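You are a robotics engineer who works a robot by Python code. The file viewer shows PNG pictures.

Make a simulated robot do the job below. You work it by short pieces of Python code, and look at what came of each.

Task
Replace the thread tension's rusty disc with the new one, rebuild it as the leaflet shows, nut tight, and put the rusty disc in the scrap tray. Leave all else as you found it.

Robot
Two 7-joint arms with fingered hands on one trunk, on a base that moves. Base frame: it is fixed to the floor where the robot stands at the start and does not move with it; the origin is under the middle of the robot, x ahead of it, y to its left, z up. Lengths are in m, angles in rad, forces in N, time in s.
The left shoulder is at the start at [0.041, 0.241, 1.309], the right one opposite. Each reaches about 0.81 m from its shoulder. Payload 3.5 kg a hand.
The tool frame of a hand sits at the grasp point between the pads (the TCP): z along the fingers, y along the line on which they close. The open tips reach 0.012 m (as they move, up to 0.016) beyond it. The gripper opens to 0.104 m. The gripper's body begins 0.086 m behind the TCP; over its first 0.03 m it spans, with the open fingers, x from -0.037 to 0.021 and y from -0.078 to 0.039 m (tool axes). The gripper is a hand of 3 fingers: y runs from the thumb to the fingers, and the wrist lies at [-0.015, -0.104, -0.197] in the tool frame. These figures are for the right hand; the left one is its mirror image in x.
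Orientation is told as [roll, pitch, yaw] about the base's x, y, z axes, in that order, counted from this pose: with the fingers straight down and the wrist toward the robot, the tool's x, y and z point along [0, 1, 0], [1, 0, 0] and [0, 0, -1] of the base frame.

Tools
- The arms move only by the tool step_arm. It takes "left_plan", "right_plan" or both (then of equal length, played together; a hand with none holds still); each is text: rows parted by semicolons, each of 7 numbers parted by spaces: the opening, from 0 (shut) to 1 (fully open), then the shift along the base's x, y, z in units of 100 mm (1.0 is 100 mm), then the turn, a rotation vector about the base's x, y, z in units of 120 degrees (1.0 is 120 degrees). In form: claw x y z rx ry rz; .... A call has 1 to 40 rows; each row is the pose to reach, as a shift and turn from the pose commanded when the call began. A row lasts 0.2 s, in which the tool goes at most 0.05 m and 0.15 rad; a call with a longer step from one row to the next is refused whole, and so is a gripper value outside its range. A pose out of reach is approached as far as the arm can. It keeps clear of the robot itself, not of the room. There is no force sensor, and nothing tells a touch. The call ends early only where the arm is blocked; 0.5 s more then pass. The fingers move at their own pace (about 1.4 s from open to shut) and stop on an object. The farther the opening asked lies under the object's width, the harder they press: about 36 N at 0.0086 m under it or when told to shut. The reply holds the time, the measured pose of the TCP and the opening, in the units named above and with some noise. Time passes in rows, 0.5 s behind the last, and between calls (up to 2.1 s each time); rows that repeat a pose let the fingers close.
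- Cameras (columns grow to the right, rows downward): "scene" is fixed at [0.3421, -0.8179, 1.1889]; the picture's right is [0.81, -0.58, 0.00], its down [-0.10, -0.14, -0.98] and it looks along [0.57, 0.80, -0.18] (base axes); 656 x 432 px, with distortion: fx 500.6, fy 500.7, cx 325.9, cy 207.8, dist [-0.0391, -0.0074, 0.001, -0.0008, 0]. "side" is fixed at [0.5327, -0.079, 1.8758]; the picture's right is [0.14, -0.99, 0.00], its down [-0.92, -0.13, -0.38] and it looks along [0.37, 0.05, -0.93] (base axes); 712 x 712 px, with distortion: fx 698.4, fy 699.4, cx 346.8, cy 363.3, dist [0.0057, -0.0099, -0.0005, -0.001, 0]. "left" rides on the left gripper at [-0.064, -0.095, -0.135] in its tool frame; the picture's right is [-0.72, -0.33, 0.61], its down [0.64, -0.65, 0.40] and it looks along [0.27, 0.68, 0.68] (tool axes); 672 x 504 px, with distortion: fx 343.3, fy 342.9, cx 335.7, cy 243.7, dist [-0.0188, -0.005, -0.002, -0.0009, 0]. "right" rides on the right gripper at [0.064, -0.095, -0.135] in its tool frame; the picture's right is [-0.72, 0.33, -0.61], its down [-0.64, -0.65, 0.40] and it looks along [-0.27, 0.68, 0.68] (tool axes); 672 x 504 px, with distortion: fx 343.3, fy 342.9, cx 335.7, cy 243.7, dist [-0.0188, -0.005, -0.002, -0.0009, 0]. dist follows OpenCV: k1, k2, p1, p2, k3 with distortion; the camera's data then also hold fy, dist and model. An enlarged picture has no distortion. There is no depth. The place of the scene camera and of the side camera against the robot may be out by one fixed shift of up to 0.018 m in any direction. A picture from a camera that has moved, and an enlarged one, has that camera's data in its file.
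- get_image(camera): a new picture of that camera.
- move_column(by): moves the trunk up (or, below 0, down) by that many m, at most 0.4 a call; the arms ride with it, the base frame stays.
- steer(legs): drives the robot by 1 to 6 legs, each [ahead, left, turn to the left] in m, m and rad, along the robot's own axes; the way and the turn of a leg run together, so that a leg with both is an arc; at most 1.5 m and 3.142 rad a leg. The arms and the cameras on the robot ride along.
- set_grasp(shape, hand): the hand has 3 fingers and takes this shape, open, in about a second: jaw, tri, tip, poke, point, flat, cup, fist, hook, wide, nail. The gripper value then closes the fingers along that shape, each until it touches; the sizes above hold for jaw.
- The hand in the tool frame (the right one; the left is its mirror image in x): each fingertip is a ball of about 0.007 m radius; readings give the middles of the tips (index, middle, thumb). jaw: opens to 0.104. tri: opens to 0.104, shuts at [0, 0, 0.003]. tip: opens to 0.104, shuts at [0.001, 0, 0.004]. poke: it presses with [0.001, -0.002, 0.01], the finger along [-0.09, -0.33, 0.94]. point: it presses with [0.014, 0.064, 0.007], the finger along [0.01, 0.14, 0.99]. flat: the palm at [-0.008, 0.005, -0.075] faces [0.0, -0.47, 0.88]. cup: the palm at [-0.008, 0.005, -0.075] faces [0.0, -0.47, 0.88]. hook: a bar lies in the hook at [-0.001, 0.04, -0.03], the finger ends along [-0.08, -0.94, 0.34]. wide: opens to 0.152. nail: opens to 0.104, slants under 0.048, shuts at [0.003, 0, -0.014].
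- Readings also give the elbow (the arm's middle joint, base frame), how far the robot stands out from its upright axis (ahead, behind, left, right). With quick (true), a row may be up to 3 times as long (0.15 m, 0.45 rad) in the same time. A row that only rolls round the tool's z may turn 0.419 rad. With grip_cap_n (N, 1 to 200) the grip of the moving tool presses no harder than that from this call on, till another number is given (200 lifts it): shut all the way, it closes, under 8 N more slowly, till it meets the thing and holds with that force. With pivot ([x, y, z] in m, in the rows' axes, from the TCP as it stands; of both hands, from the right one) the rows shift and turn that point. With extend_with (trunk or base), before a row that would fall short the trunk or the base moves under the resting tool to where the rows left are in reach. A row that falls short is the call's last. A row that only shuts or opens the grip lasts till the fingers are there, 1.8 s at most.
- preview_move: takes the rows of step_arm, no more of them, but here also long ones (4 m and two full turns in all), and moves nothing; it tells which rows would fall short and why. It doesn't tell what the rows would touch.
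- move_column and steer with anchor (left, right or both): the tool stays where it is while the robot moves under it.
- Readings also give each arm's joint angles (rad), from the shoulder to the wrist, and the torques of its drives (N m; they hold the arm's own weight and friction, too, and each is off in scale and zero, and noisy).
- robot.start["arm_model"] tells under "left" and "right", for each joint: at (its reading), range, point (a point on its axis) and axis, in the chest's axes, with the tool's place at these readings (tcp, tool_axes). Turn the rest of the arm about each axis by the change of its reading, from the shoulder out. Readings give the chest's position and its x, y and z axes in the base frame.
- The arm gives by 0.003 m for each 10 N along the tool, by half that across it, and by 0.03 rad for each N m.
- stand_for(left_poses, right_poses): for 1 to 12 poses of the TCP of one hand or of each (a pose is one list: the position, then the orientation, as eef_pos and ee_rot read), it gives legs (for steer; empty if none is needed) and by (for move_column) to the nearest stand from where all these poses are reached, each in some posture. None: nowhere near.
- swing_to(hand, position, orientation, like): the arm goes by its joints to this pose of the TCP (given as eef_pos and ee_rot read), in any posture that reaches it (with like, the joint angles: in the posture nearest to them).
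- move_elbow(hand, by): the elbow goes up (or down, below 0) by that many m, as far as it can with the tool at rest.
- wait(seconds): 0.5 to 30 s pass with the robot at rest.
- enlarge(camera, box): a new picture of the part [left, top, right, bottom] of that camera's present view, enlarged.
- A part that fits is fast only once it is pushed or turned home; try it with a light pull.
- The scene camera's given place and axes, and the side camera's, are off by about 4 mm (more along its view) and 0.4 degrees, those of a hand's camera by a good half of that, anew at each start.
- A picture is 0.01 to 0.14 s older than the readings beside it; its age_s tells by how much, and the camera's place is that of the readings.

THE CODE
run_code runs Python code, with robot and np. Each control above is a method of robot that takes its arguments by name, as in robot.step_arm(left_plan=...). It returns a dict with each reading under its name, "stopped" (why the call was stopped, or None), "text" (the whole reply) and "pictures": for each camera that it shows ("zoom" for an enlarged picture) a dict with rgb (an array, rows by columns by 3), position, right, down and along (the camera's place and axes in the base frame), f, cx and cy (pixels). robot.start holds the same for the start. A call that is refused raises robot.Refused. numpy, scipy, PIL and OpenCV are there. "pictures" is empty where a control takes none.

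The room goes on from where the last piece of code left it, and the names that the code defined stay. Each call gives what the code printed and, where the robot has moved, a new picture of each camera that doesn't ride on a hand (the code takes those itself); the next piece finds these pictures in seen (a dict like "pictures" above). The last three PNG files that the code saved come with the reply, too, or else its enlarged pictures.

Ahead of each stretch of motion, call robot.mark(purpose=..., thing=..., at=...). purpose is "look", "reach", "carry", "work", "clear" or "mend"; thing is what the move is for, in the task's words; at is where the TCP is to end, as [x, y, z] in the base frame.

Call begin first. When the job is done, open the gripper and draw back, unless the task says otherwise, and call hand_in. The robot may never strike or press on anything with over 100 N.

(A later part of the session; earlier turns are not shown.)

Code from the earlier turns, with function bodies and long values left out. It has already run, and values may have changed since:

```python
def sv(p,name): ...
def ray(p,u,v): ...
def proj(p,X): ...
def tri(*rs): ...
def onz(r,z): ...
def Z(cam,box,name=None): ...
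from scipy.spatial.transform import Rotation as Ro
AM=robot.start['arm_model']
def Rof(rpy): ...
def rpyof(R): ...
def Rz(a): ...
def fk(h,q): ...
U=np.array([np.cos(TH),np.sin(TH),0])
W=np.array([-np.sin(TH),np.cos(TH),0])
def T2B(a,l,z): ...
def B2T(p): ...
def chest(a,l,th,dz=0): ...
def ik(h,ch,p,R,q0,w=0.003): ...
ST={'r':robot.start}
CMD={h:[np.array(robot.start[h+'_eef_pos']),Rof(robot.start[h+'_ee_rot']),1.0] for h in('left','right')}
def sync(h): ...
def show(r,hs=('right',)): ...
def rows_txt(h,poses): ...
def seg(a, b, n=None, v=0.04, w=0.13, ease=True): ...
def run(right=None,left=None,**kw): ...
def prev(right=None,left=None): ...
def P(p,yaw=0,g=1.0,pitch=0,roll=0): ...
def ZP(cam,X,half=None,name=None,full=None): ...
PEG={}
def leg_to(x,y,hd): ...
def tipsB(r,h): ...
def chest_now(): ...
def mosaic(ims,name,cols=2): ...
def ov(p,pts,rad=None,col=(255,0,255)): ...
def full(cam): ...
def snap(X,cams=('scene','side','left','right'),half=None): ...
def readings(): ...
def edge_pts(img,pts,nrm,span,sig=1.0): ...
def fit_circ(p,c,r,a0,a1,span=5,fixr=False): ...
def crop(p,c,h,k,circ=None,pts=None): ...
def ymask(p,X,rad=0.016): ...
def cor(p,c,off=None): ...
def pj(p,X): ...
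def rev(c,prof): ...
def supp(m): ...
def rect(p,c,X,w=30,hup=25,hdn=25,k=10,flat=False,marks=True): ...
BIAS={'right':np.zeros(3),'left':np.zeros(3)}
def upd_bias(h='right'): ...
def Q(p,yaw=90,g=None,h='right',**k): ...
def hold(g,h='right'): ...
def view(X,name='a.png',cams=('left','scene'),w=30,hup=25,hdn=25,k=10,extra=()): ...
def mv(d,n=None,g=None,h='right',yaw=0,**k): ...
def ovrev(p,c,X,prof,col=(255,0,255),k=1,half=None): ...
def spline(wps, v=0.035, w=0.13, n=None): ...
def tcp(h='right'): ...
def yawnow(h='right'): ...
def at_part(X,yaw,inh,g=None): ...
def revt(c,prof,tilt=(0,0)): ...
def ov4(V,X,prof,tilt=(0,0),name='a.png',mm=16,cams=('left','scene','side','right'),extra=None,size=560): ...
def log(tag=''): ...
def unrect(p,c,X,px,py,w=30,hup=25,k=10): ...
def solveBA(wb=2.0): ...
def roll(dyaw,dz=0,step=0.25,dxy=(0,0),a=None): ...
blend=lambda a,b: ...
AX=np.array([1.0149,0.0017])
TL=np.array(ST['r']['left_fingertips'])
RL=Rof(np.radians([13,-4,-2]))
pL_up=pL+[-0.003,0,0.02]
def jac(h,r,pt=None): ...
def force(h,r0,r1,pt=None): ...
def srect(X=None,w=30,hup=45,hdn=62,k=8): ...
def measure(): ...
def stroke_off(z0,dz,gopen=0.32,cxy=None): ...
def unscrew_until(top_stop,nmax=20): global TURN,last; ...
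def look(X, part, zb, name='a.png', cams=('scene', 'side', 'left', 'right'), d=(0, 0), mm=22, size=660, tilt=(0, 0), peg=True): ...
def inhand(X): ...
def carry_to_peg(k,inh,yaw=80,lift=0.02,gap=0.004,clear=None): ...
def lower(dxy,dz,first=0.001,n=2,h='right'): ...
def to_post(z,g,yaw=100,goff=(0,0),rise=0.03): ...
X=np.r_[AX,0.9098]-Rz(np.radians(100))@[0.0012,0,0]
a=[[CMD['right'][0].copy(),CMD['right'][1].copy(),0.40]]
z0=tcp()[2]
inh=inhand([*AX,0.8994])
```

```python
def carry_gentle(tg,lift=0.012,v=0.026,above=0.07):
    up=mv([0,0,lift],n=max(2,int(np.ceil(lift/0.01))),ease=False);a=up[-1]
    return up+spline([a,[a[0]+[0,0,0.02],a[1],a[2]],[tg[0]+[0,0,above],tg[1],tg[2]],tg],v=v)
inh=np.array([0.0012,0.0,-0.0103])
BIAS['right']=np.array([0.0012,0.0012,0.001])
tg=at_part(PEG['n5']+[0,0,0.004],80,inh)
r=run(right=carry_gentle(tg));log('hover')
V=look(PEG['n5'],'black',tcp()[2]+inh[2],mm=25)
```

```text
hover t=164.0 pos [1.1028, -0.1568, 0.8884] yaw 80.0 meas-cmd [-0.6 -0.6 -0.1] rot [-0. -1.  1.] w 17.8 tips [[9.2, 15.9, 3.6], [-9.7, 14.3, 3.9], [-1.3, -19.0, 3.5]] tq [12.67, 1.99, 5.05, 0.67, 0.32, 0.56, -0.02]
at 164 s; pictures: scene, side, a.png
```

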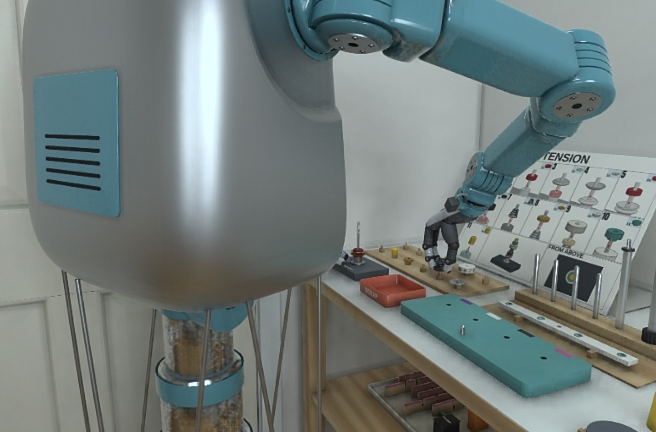

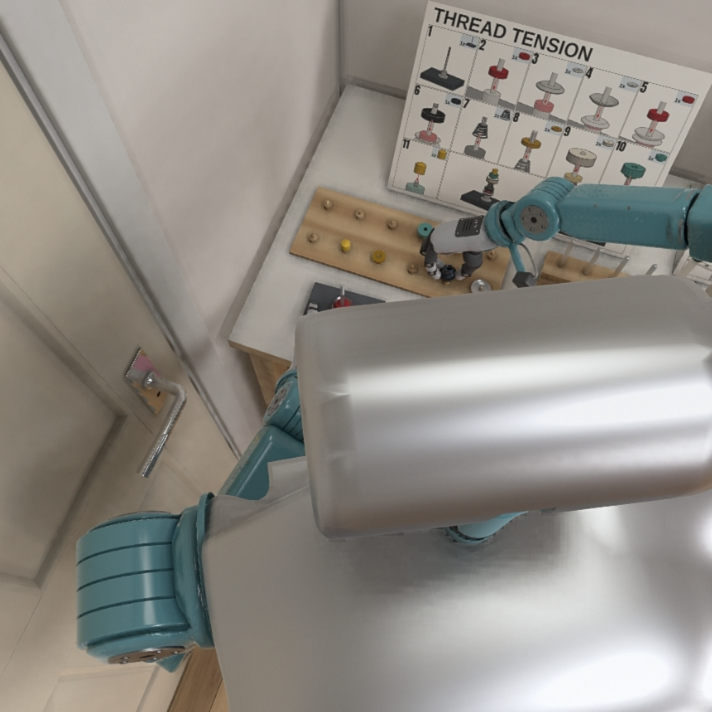

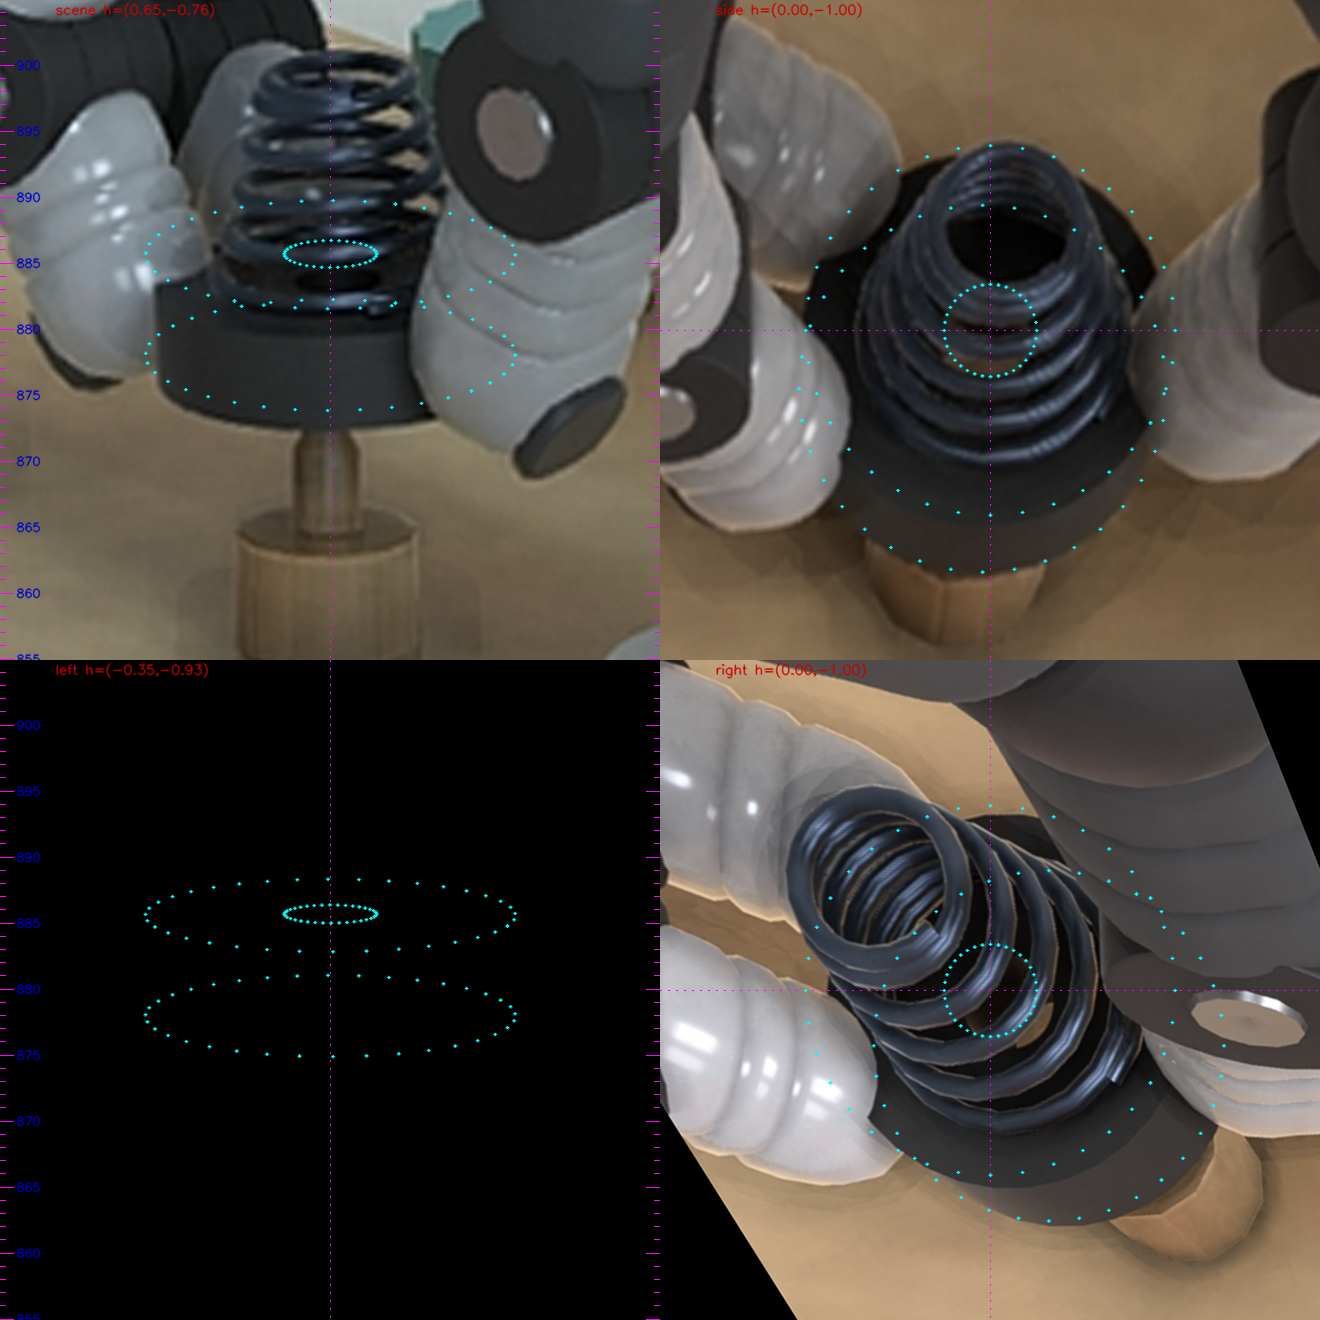

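```python
r=run(right=lower((-0.4,0.3),0.0106,first=0.002));log('down')
V=look(PEG['n5'],'black',0.8652,cams=('scene','side'),mm=25)
```

```text
down t=165.2 pos [1.1035, -0.1575, 0.8757] yaw 80.0 meas-cmd [ 0.5 -1.6 -2.2] rot [0. 1. 1.] w 17.8 tips [[9.2, 15.9, 3.6], [-9.7, 14.3, 3.9], [-0.3, -18.4, 3.2]] tq [12.97, 1.28, 4.88, 0.7, 0.18, 0.71, 0.02]
at 165 s; pictures: scene, side, a.png
```

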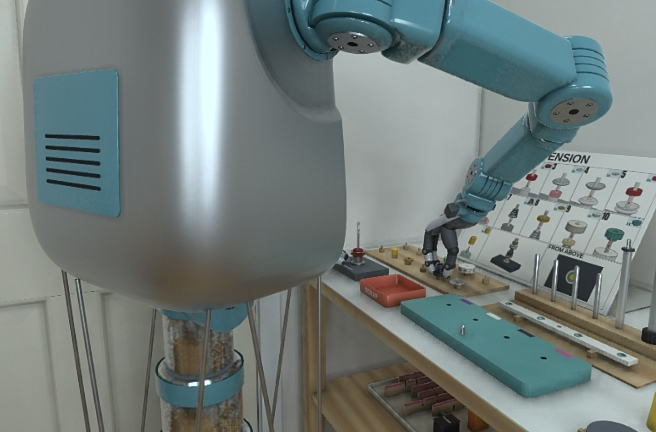

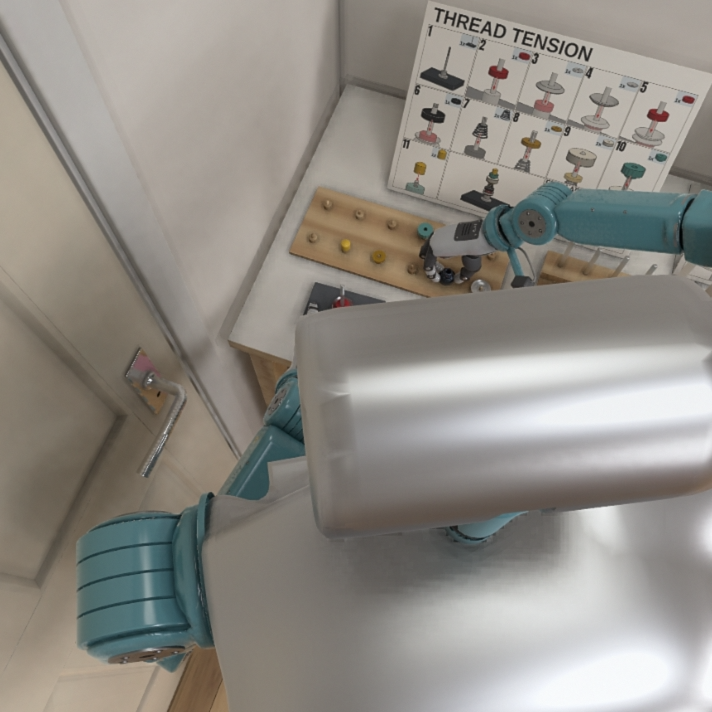

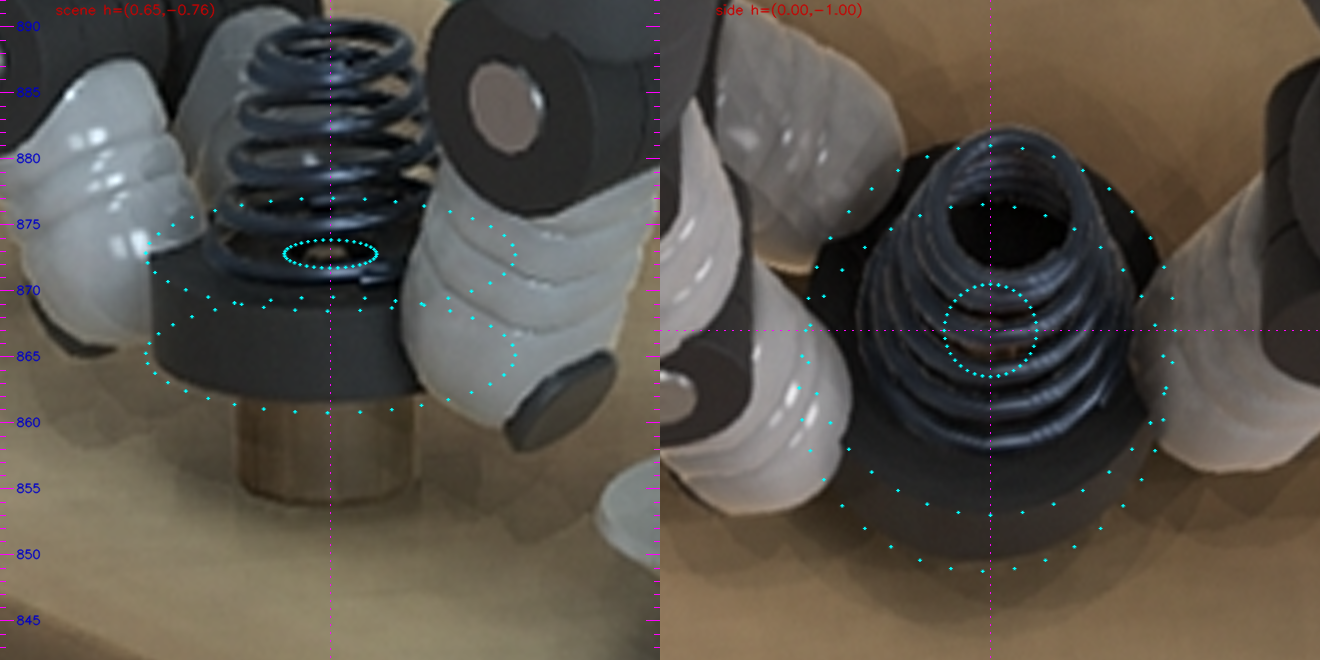

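```python
def frame(z,y):
    z=np.array(z,float);z/=np.linalg.norm(z);y=np.array(y,float);y-=z*(y@z);y/=np.linalg.norm(y);return np.stack([np.cross(y,z),y,z],1)
def hand_frames(az,el,psi,sg):
    n=np.cos(el)*(np.cos(az)*U+np.sin(az)*W)+np.array([0,0,-np.sin(el)])
    up=np.array([0,0,1.])-n*n[2];up/=np.linalg.norm(up)
    yR=Ro.from_rotvec(n*psi).apply(up);yL=Ro.from_rotvec(n*sg*np.radians(100)).apply(yR)
    return frame(n,yR),frame(-n,yL)
ch=chest_now();qRn=np.array(ST['r']['right_joint angles']);qLn=np.array([0.3,0.2,-0.5,1.8,0,-0.5,0.2])
def margin(h,q): rg=np.array(AM[h]['range']);return np.minimum(q-rg[:,0],rg[:,1]-q).min()
res=[]
import itertools,time
t0=time.time()
for (a_,l_,z_),az,el,psi in itertools.product([(0.98,0.02,1.10),(0.97,0.08,1.12)],[90,120,140],[0,30],[0,45,90,-45]):
    X=T2B(a_,l_,z_);RR,_=hand_frames(*np.radians([az,el,psi]),1)
    q1,e1,P1=ik('right',ch,X,RR,qRn,w=0.006)
    if e1>0.003: continue
    for sg in(1,-1):
        _,RLh=hand_frames(*np.radians([az,el,psi]),sg)
        q2,e2,P2=ik('left',ch,X,RLh,qLn,w=0.006)
        if e2>0.003: continue
        res.append((min(margin('right',q1),margin('left',q2)),(a_,l_,z_,az,el,psi,sg),q1,q2,P1,P2))
print(time.time()-t0)
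for x in sorted(res,key=lambda x:-x[0])[:16]:
    print(round(x[0],2),x[1],'R',x[2].round(2),'el',x[4][1].round(2),'wr',x[4][2].round(2),'\n     L',x[3].round(2),'el',x[5][1].round(2),'wr',x[5][2].round(2))
print(qRn)
```

```text
6.283978700637817
0.43 (0.97, 0.08, 1.12, 90, 30, -45, 1) R [ 0.52  0.99 -0.74  2.08  2.44 -0.68 -2.05] el [ 0.97 -0.39  1.16] wr [ 1.05 -0.12  1.16] 
     L [ 0.56  0.2  -1.11  1.22  0.21  1.09  1.91] el [0.64 0.3  1.05] wr [0.89 0.21 0.96]
0.36 (0.97, 0.08, 1.12, 90, 0, 0, 1) R [-0.12  0.23 -0.14  1.9   2.51 -0.94 -1.96] el [ 0.77 -0.3   1.01] wr [ 0.99 -0.12  1.02] 
     L [ 0.3   0.03 -0.34  1.84  1.35 -1.18  0.71] el [0.61 0.24 1.02] wr [0.86 0.28 1.12]
0.33 (0.97, 0.08, 1.12, 140, 30, 90, 1) R [ 1.69  1.12 -2.03  2.19  2.33 -0.12  0.22] el [ 1.03 -0.38  1.3 ] wr [ 1.04 -0.11  1.2 ] 
     L [ 0.47  0.53 -0.97  2.08 -1.93  0.42 -0.39] el [0.56 0.37 1.06] wr [0.8  0.23 1.11]
0.33 (0.97, 0.08, 1.12, 140, 30, 90, -1) R [ 1.69  1.12 -2.03  2.19  2.33 -0.12  0.22] el [ 1.03 -0.38  1.3 ] wr [ 1.04 -0.11  1.2 ] 
     L [ 0.39 -0.02 -0.79  1.07 -0.06  1.5   0.37] el [0.64 0.23 1.03] wr [0.9  0.18 0.94]
0.33 (0.98, 0.02, 1.1, 140, 30, 90, 1) R [ 1.38  1.34 -1.75  2.19  2.44 -0.3  -0.05] el [ 0.98 -0.43  1.28] wr [ 1.05 -0.17  1.19] 
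     L [ 0.35  0.31 -0.96  2.   -2.15  0.49 -0.38] el [0.57 0.3  1.03] wr [0.81 0.17 1.09]
0.29 (0.97, 0.08, 1.12, 120, 0, 90, -1) R [ 0.17  0.97 -0.68  2.22  2.38 -0.03 -0.03] el [ 0.92 -0.41  1.13] wr [ 0.98 -0.14  1.11] 
     L [ 0.62  0.33 -1.02  1.4  -0.12  1.07  0.81] el [0.63 0.34 1.07] wr [0.9  0.27 1.02]
0.29 (0.97, 0.08, 1.12, 120, 30, 45, 1) R [ 0.44  1.06 -0.79  2.18  2.4  -0.24 -0.76] el [ 0.96 -0.41  1.16] wr [ 1.02 -0.14  1.15] 
     L [-0.03 -0.11 -0.3   2.02  1.15 -1.04  1.52] el [0.54 0.15 1.01] wr [0.8  0.22 1.09]
0.28 (0.98, 0.02, 1.1, 90, 0, 0, 1) R [-0.21  0.29  0.01  1.86  2.58 -1.1  -1.95] el [ 0.76 -0.33  1.02] wr [ 1.   -0.18  1.  ] 
     L [ 0.24 -0.07 -0.44  1.79  1.22 -1.1   0.67] el [0.61 0.2  1.02] wr [0.87 0.22 1.1 ]
0.27 (0.97, 0.08, 1.12, 90, 30, -45, -1) R [ 0.52  0.99 -0.74  2.08  2.44 -0.68 -2.05] el [ 0.97 -0.39  1.16] wr [ 1.05 -0.12  1.16] 
     L [ 1.03  0.12 -1.11  0.93 -0.74  1.73 -1.15] el [0.74 0.33 1.15] wr [1.02 0.3  1.1 ]
0.26 (0.97, 0.08, 1.12, 90, 0, 45, 1) R [ 0.76  0.93 -1.71  2.15  1.49  1.15 -0.  ] el [ 0.98 -0.36  1.15] wr [ 0.91 -0.12  1.04] 
     L [ 0.47 -0.11 -0.28  1.82  1.07 -1.75  1.53] el [0.67 0.23 1.05] wr [0.9  0.28 1.2 ]
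0.26 (0.98, 0.02, 1.1, 120, 0, 90, -1) R [-0.21  0.96 -0.3   2.18  2.6  -0.29 -0.29] el [ 0.86 -0.45  1.13] wr [ 0.99 -0.2   1.08] 
     L [ 0.6   0.19 -1.08  1.31 -0.15  1.04  0.71] el [0.65 0.3  1.06] wr [0.91 0.21 1.  ]
0.23 (0.97, 0.08, 1.12, 140, 30, -45, 1) R [ 1.09  0.54 -1.12  1.25  2.63 -1.76 -2.24] el [ 1.04 -0.23  1.18] wr [1.18 0.01 1.16] 
     L [ 0.06 -0.   -0.79  1.5   0.31  0.89  1.  ] el [0.55 0.18 1.01] wr [0.82 0.11 0.96]
0.23 (0.97, 0.08, 1.12, 140, 30, -45, -1) R [ 1.09  0.54 -1.12  1.25  2.63 -1.76 -2.24] el [ 1.04 -0.23  1.18] wr [1.18 0.01 1.16] 
     L [ 0.67  0.59 -1.13  1.93 -1.01  0.46 -0.8 ] el [0.59 0.4  1.1 ] wr [0.83 0.26 1.1 ]
0.23 (0.97, 0.08, 1.12, 120, 30, -45, 1) R [ 0.94  0.78 -1.03  1.6   2.63 -1.33 -2.2 ] el [ 1.02 -0.3   1.17] wr [ 1.14 -0.05  1.16] 
     L [ 0.25  0.15 -0.91  1.47  0.31  0.87  1.35] el [0.58 0.25 1.02] wr [0.84 0.16 0.96]
0.23 (0.97, 0.08, 1.12, 120, 30, -45, -1) R [ 0.94  0.78 -1.03  1.6   2.63 -1.33 -2.2 ] el [ 1.02 -0.3   1.17] wr [ 1.14 -0.05  1.16] 
     L [ 0.77  0.45 -1.04  1.61 -0.83  1.   -0.95] el [0.64 0.38 1.1 ] wr [0.9  0.29 1.1 ]
0.22 (0.98, 0.02, 1.1, 140, 30, 90, -1) R [ 1.38  1.34 -1.75  2.19  2.44 -0.3  -0.05] el [ 0.98 -0.43  1.28] wr [ 1.05 -0.17  1.19] 
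     L [ 0.41 -0.18 -0.83  0.84 -0.11  1.59  0.26] el [0.66 0.18 1.04] wr [0.91 0.12 0.92]
[ 1.34   0.696 -1.934  1.44   1.768 -0.4   -0.541]
at 165 s; pictures: none, as the robot has not moved
```

```python
robot.mark(purpose='clear',thing='black washer on its peg; left hand off the base',at=list(tcp()))
r=run(right=hold(0.38));log('open')
r=run(left=seg(CMD['left'],[pL_up.copy(),RL.copy(),1.0],n=2));show(r,('left',))
def fkpath(h,qa,qb,tips,n=7,pr=True):
    ch=chest_now();out=[]
    for t in np.linspace(0,1,n):
        x,Rx,pts=fk(h,np.array(qa)+(np.array(qb)-qa)*t);xb=ch[1]@x+ch[0];Rb=ch[1]@Rx
        cam=xb+Rb@np.array([0.064 if h=='right' else -0.064,-0.095,-0.135])
        row=[B2T(v) for v in[ch[1]@pts[3]+ch[0],ch[1]@pts[5]+ch[0],cam]+[xb+Rb@t_ for t_ in tips]];out.append(row)
        if pr: print(round(t,2),'elb',row[0].round(3),'wr',row[1].round(3),'cam',row[2].round(3),'tips',*[v.round(3) for v in row[3:]])
    return np.array(out)
pW=np.array([0.835,0.075,0.912]);RW=Rof(np.radians([0,-48,0]))
qW,e,Pp=ik('left',chest_now(),pW,RW,np.array([-0.6,0.25,-0.25,2.0,0,0.2,0.1]),w=0.01);print(qW,e)
o=fkpath('left',r['left_joint angles'],qW,TL)
if o[:,0,1].max()<0.28 and o[:,3:,2].min()>0.885:
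    r=robot.swing_to(hand='left',position=list(pW),orientation=list(rpyof(RW)),like=list(qW));ST['r']=r;CMD['left']=[pW.copy(),RW.copy(),1.0];assert not r['stopped']
    r=robot.set_grasp(shape='tri',hand='left');ST['r']=r;show(r,('left',))
V=look(AX,'disc',0.8925,mm=30,cams=('scene','left'))
```

```text
open t=167.0 pos [1.1034, -0.1574, 0.8759] yaw 80.0 meas-cmd [ 0.4 -1.5 -2. ] rot [-0. -1.  1.] w 39.2 tips [[9.3, 27.3, 4.7], [-8.8, 28.0, 4.4], [-0.5, -27.8, 3.3]] tq [12.92, 1.85, 4.85, 0.93, 0.26, 0.62, 0.01]
t 167.9 stopped None
left pos [0.9078, 0.0464, 0.8668] cmd [0.9069 0.0469 0.8665] rot [0.224, -0.069, -0.03] w 0.096 
  tips [[-0.0121, 0.0917, -0.0216], [0.0108, 0.106, -0.0191], [-0.0405, 0.056, -0.0476]] 
  q [-0.012, 0.234, -0.693, 2.044, -0.323, -1.241, 0.349] tq [4.99, -1.4, -0.09, 4.24, -0.2, 0.55, 0.03] elbowT [0.497 0.235 1.011]
[-0.6903  0.2319 -0.2158  2.0571 -0.034   0.2051  0.0511] 8.618100340117446e-05
0.0 elb [0.499 0.237 1.01 ] wr [0.769 0.177 1.056] cam [0.794 0.117 0.978] tips [0.976 0.225 0.896] [0.979 0.25  0.894] [0.939 0.178 0.905]
0.17 elb [0.47  0.222 1.012] wr [0.746 0.185 1.036] cam [0.776 0.118 0.967] tips [0.973 0.209 0.899] [0.978 0.233 0.896] [0.932 0.165 0.907]
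0.33 elb [0.441 0.208 1.018] wr [0.721 0.192 1.018] cam [0.757 0.12  0.956] tips [0.964 0.201 0.91 ] [0.97  0.224 0.906] [0.921 0.159 0.915]
0.5 elb [0.413 0.194 1.027] wr [0.692 0.198 1.001] cam [0.735 0.124 0.947] tips [0.948 0.201 0.926] [0.955 0.224 0.923] [0.903 0.159 0.927]
0.67 elb [0.386 0.181 1.039] wr [0.66  0.203 0.986] cam [0.711 0.129 0.94 ] tips [0.924 0.208 0.947] [0.931 0.232 0.944] [0.88  0.166 0.942]
0.83 elb [0.36  0.168 1.055] wr [0.626 0.207 0.975] cam [0.684 0.136 0.934] tips [0.892 0.221 0.972] [0.898 0.245 0.97 ] [0.85  0.178 0.96 ]
1.0 elb [0.336 0.156 1.074] wr [0.589 0.211 0.966] cam [0.656 0.144 0.932] tips [0.852 0.237 0.999] [0.857 0.261 0.999] [0.815 0.192 0.981]
t 171.1 stopped None
left pos [0.8358, 0.075, 0.9123] cmd [0.835 0.075 0.912] rot [-0.004, -0.835, -0.001] w 0.1001 
  tips [[-0.0089, 0.0596, 0.0021], [0.0091, 0.0614, 0.0032], [-0.0096, -0.052, 0.004]] 
  q [-0.691, 0.225, -0.208, 2.065, -0.105, 0.194, 0.122] tq [-1.93, 1.5, -0.45, 4.71, 0.21, 0.88, 0.06] elbowT [0.336 0.154 1.075]
at 171 s; pictures: scene, side, a.png
```

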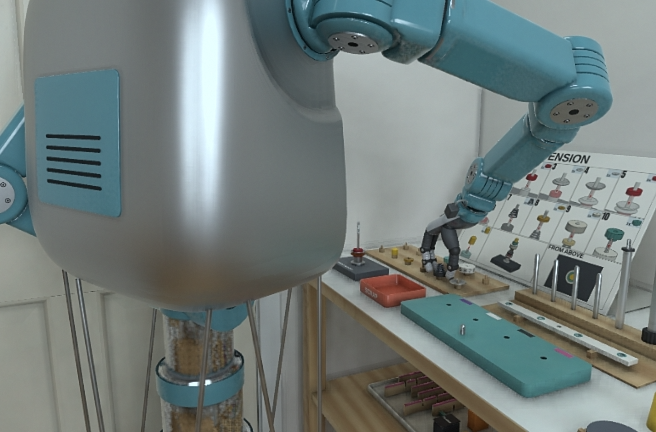

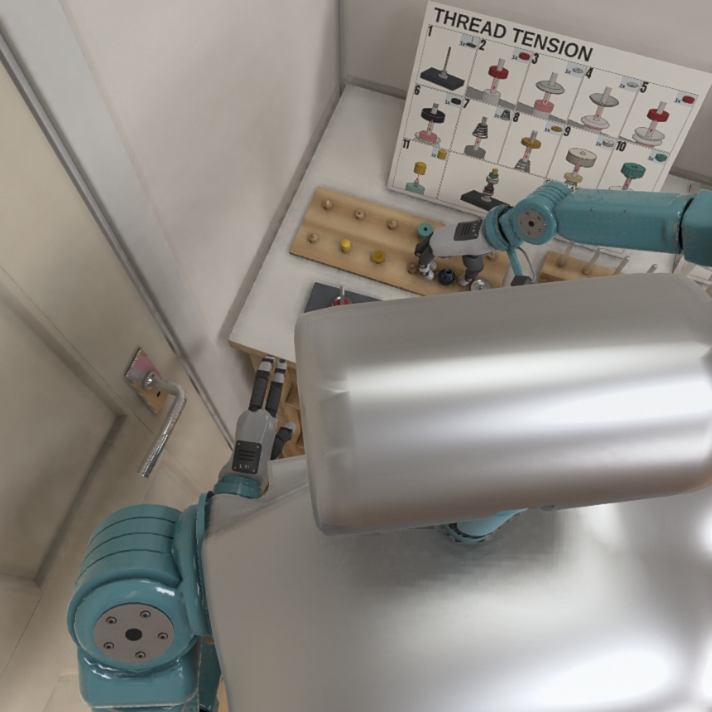

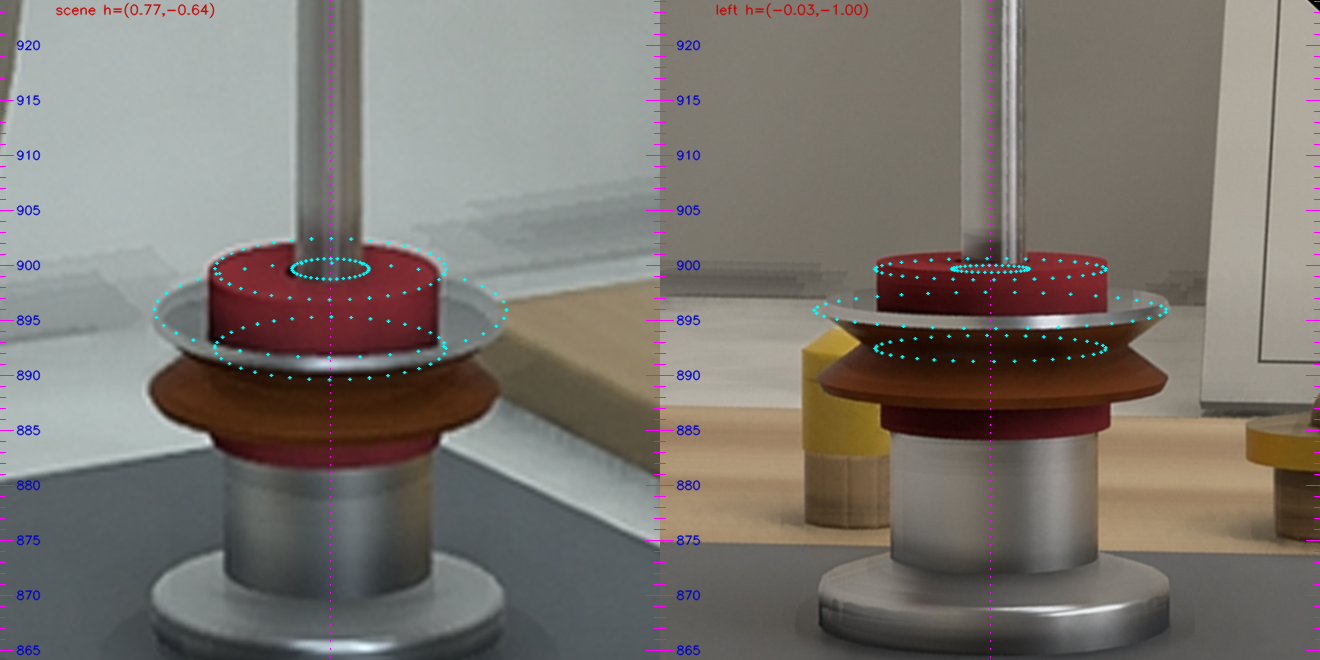

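```python
BIAS['right']=np.array([0.0008,0.0003,0.001])
path,X=to_post(0.9008,0.43)
robot.mark(purpose='reach',thing='upper disc with the red washer in it',at=list(X))
r=run(right=path);log('pre');print('err',(tcp()-X)*1000)
V=look(AX,'disc',0.8925,mm=36,cams=('scene','left','right'))
view([*AX,0.96],name='b.png',w=45,hup=35,hdn=25,k=7);
```

```text
pre t=174.8 pos [1.0151, 0.001, 0.9022] yaw 100.0 meas-cmd [-0.8  0.2  0.4] rot [ 0. -2. -0.] w 44.0 tips [[9.6, 29.5, 3.9], [-8.6, 30.4, 3.6], [0.9, -30.5, 3.1]] tq [14.41, 0.81, 5.14, 1.15, 0.26, 0.56, 0.06]
err [-0.0084  0.4818  1.4   ]
at 175 s; pictures: scene, side, a.png, b.png
```

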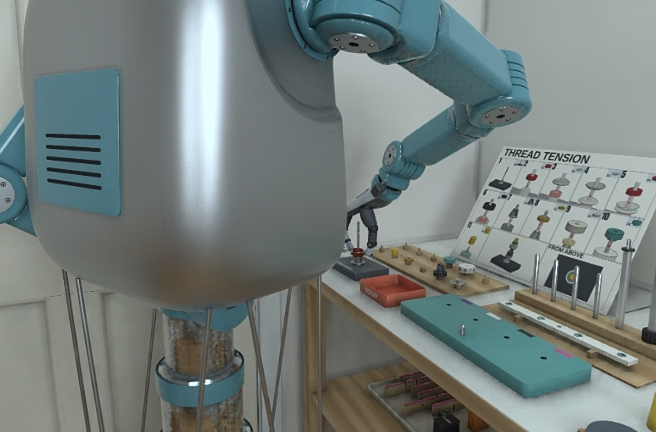

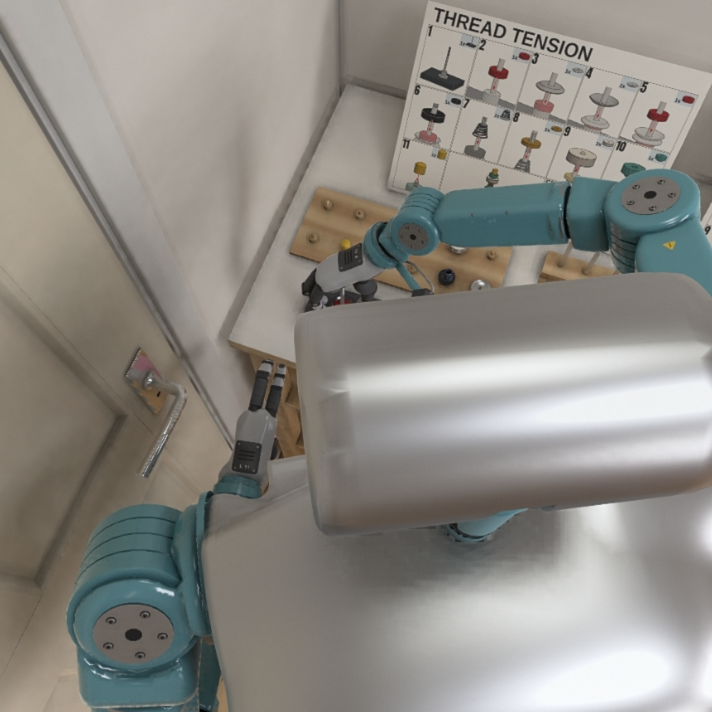

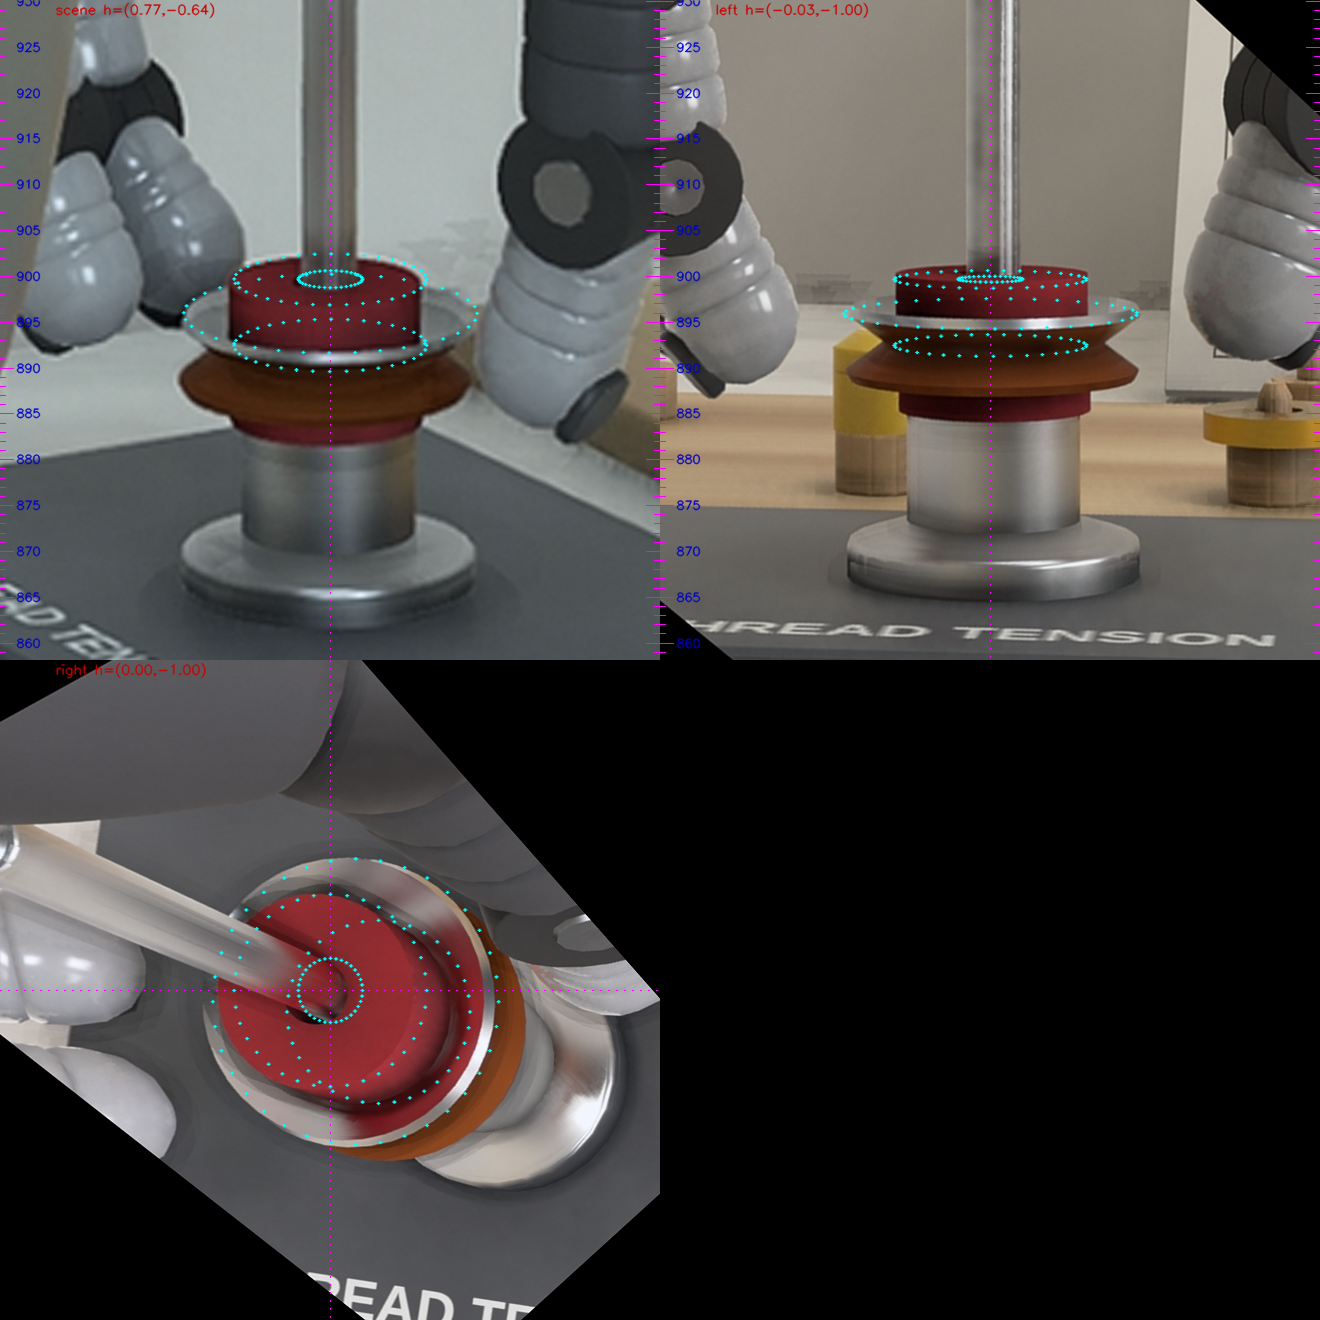

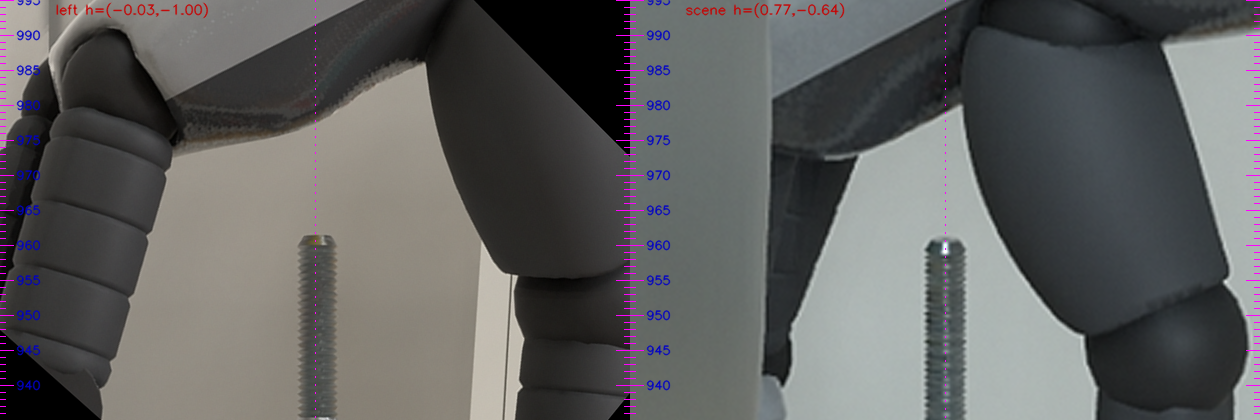

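```python
a=mv([0,0,-0.001],n=1,g=0.39)
r=run(right=a+[[a[-1][0],a[-1][1],0.0]],grip_cap_n=8);log('grip');z0=tcp()[2]
V=look(AX,'disc',0.8925,mm=30,cams=('scene','left'))
```

```text
grip t=176.5 pos [1.0141, -0.0003, 0.9004] yaw 100.0 meas-cmd [-1.8 -1.1 -0.4] rot [ 0. -2. -0.] w 25.5 tips [[7.4, 18.2, 3.5], [-9.4, 17.4, 3.9], [-0.6, -20.9, 2.4]] tq [13.9, 0.69, 4.85, 1.08, 0.3, 0.56, 0.03]
at 177 s; pictures: scene, side, a.png
```

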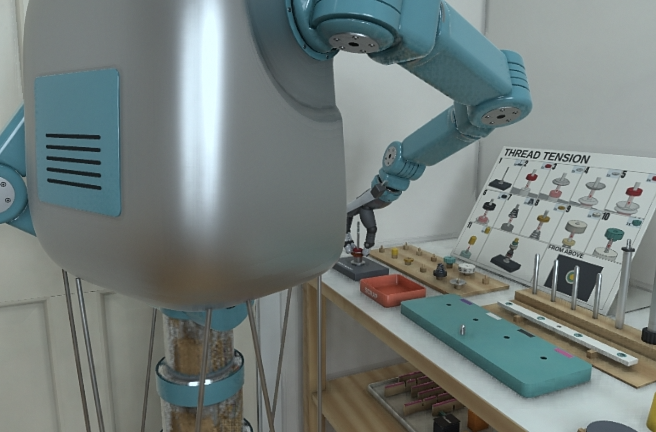

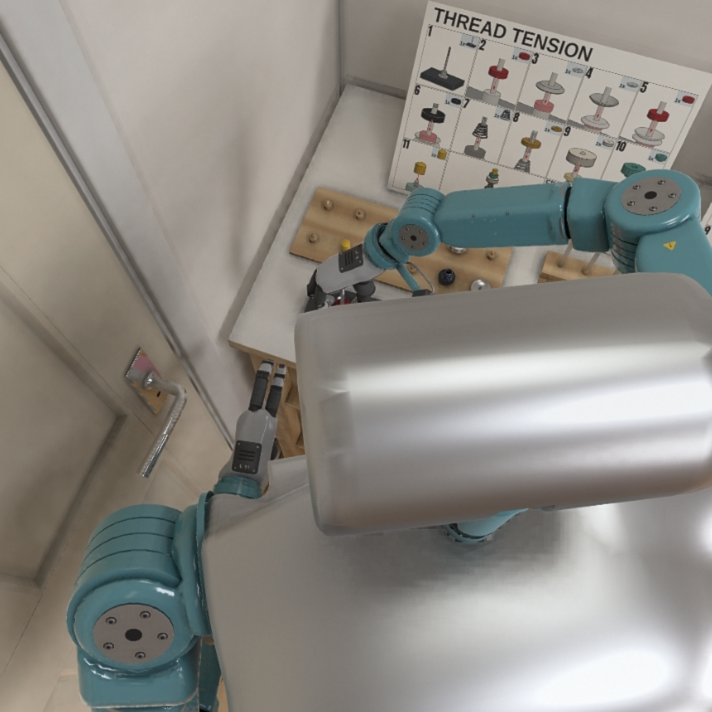

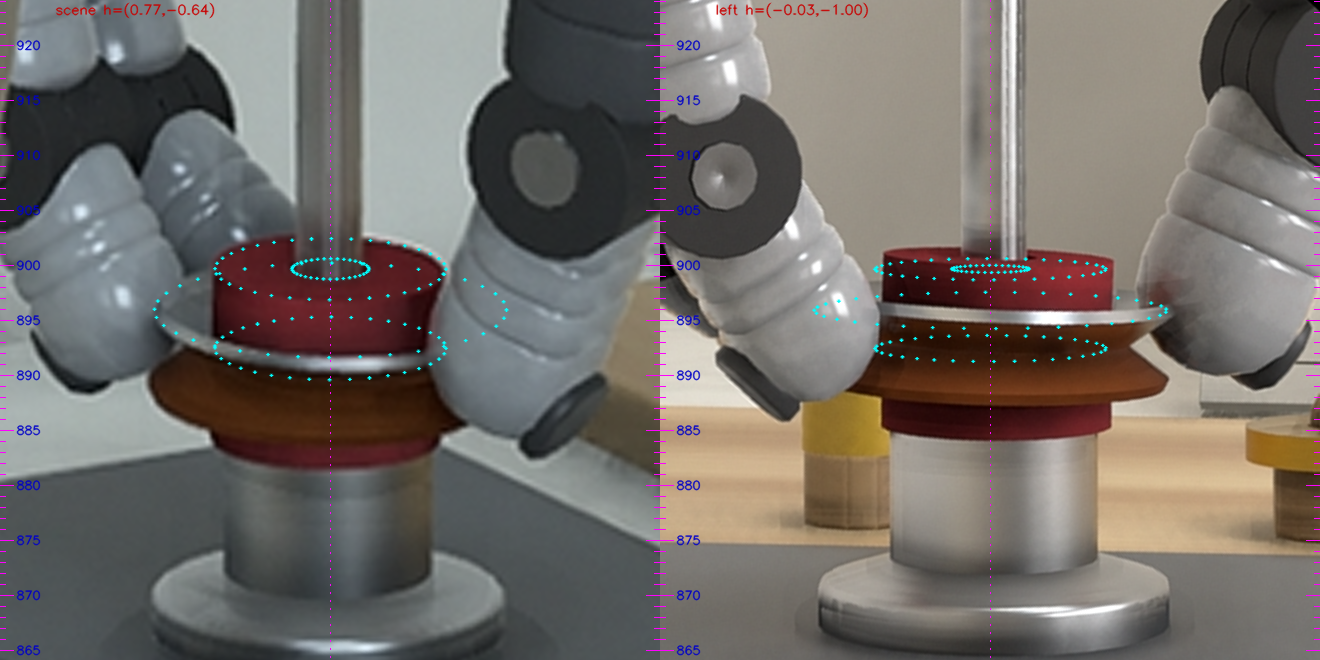

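```python
robot.mark(purpose='carry',thing='upper disc and red washer, to a peg',at=list(PEG['n4']+[0,0,0.001]))
r=run(right=mv([0,0,0.064],n=7));log('up')
V=look(AX,'disc',0.8925+tcp()[2]-z0,mm=30)
```

```text
up t=178.4 pos [1.0145, -0.0015, 0.9635] yaw 100.0 meas-cmd [-1.4 -2.3 -1.3] rot [ 0. -1. -0.] w 0.0 tips [[9.3, 5.2, 3.7], [-8.9, 3.8, 4.0], [0.2, -8.3, 3.4]] tq [13.89, 0.55, 5.9, 0.74, 0.3, 0.92, -0.05]
at 178 s; pictures: scene, side, a.png
```

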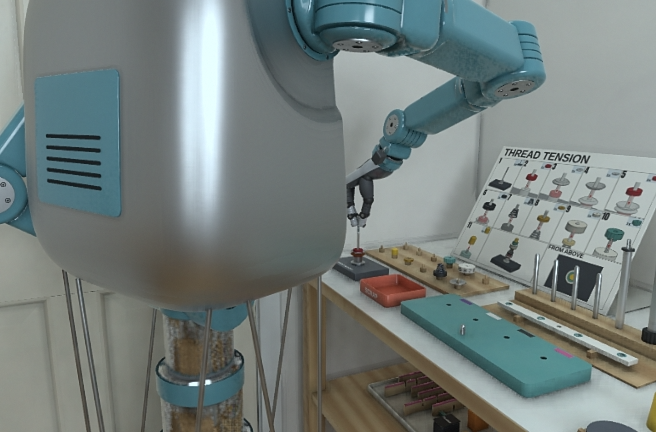

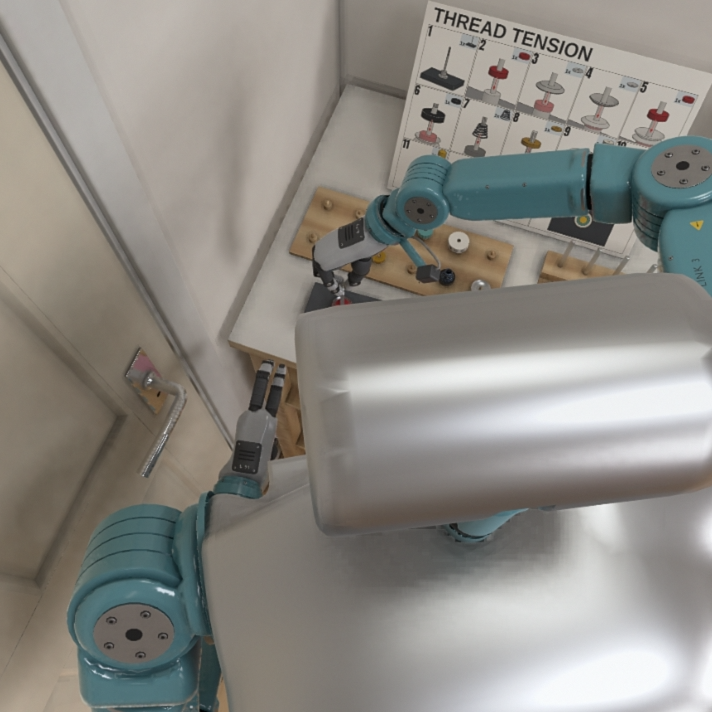

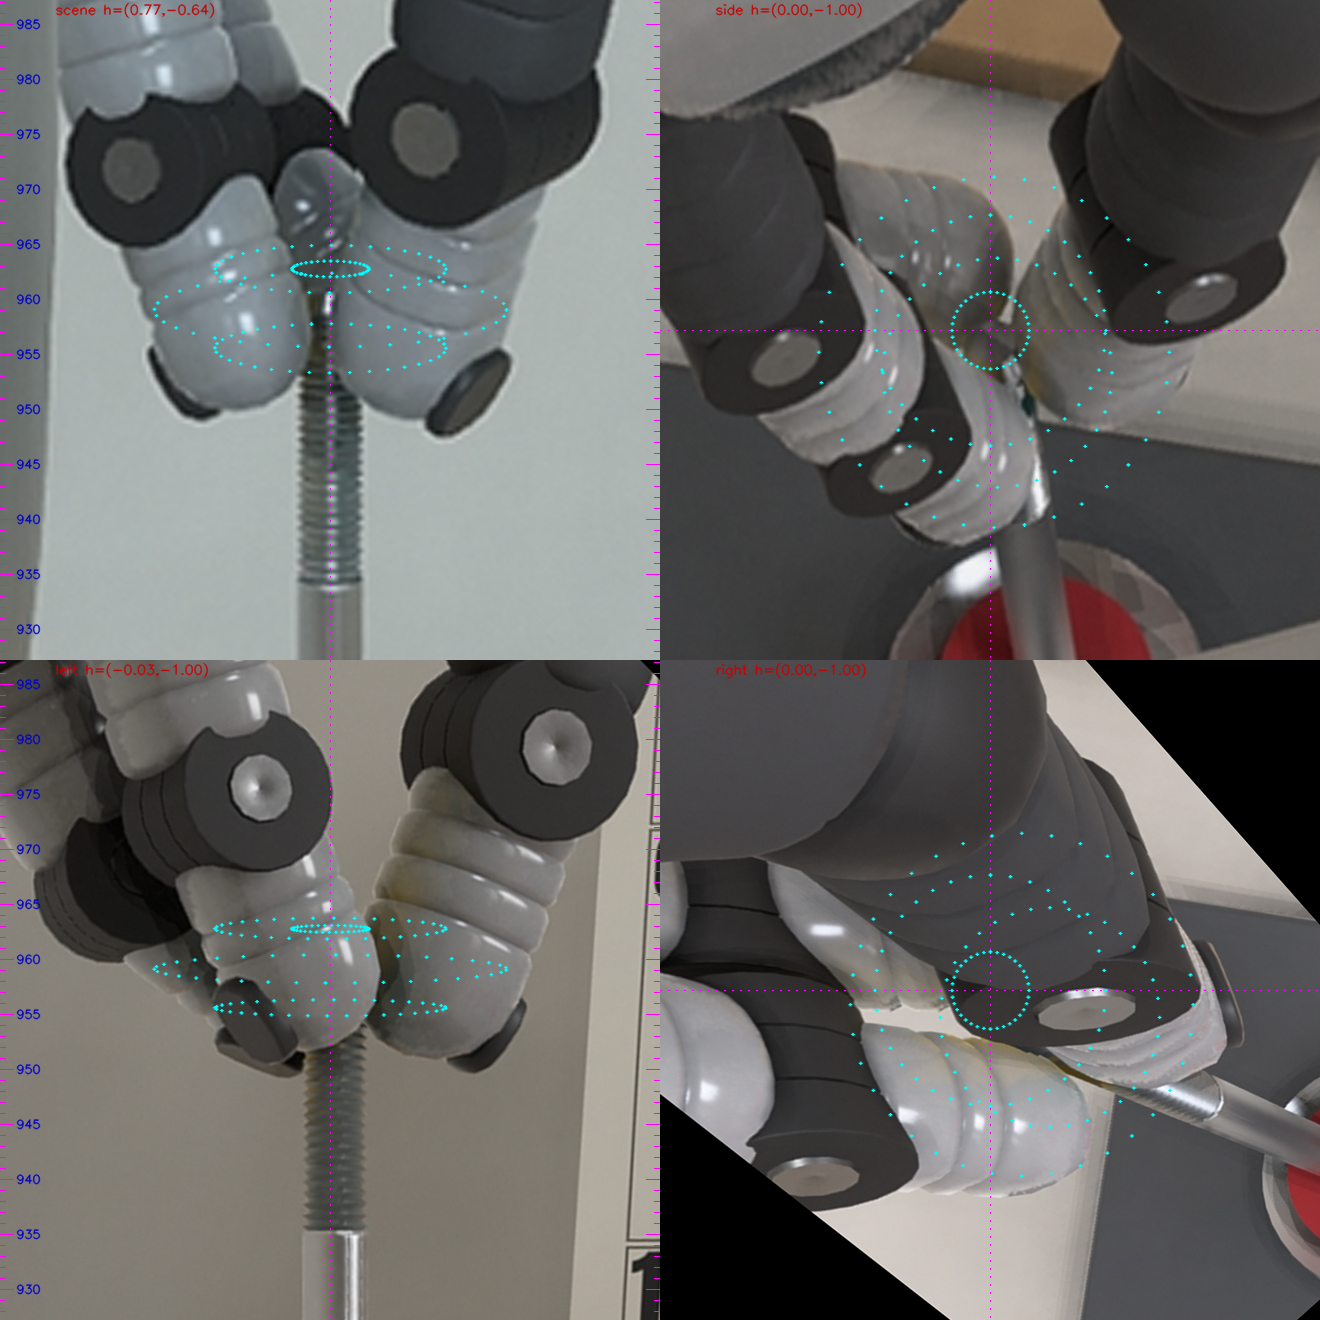

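```python
V=look(AX,'disc',0.8925,mm=30,cams=('scene','left'),name='b.png')
X=np.r_[AX,0.8988]-Rz(np.radians(100))@[0.0012,0,0]
BIAS['right']=np.array([0.0010,0.0008,0.0005])
robot.mark(purpose='mend',thing='upper disc with the red washer in it',at=list(X))
a=[[CMD['right'][0].copy(),CMD['right'][1].copy(),0.41]]
r=run(right=a+seg(a[-1],Q(X,100,0.41,pitch=-3),n=4));log('pre');print('err',(tcp()-X)*1000)
V=look(AX,'disc',0.8925,mm=36,cams=('scene','left'))
```

```text
pre t=181.2 pos [1.0153, -0.0007, 0.8981] yaw 99.9 meas-cmd [-0.8 -2.  -1.2] rot [ 2. -4. -3.] w 42.5 tips [[9.2, 28.5, 4.6], [-9.1, 28.3, 4.2], [0.7, -30.8, 2.4]] tq [13.8, -0.24, 5.32, 1.07, 0.39, 0.54, -0.04]
err [ 0.1916 -1.2182 -0.7   ]
at 181 s; pictures: scene, side, b.png, a.png
```

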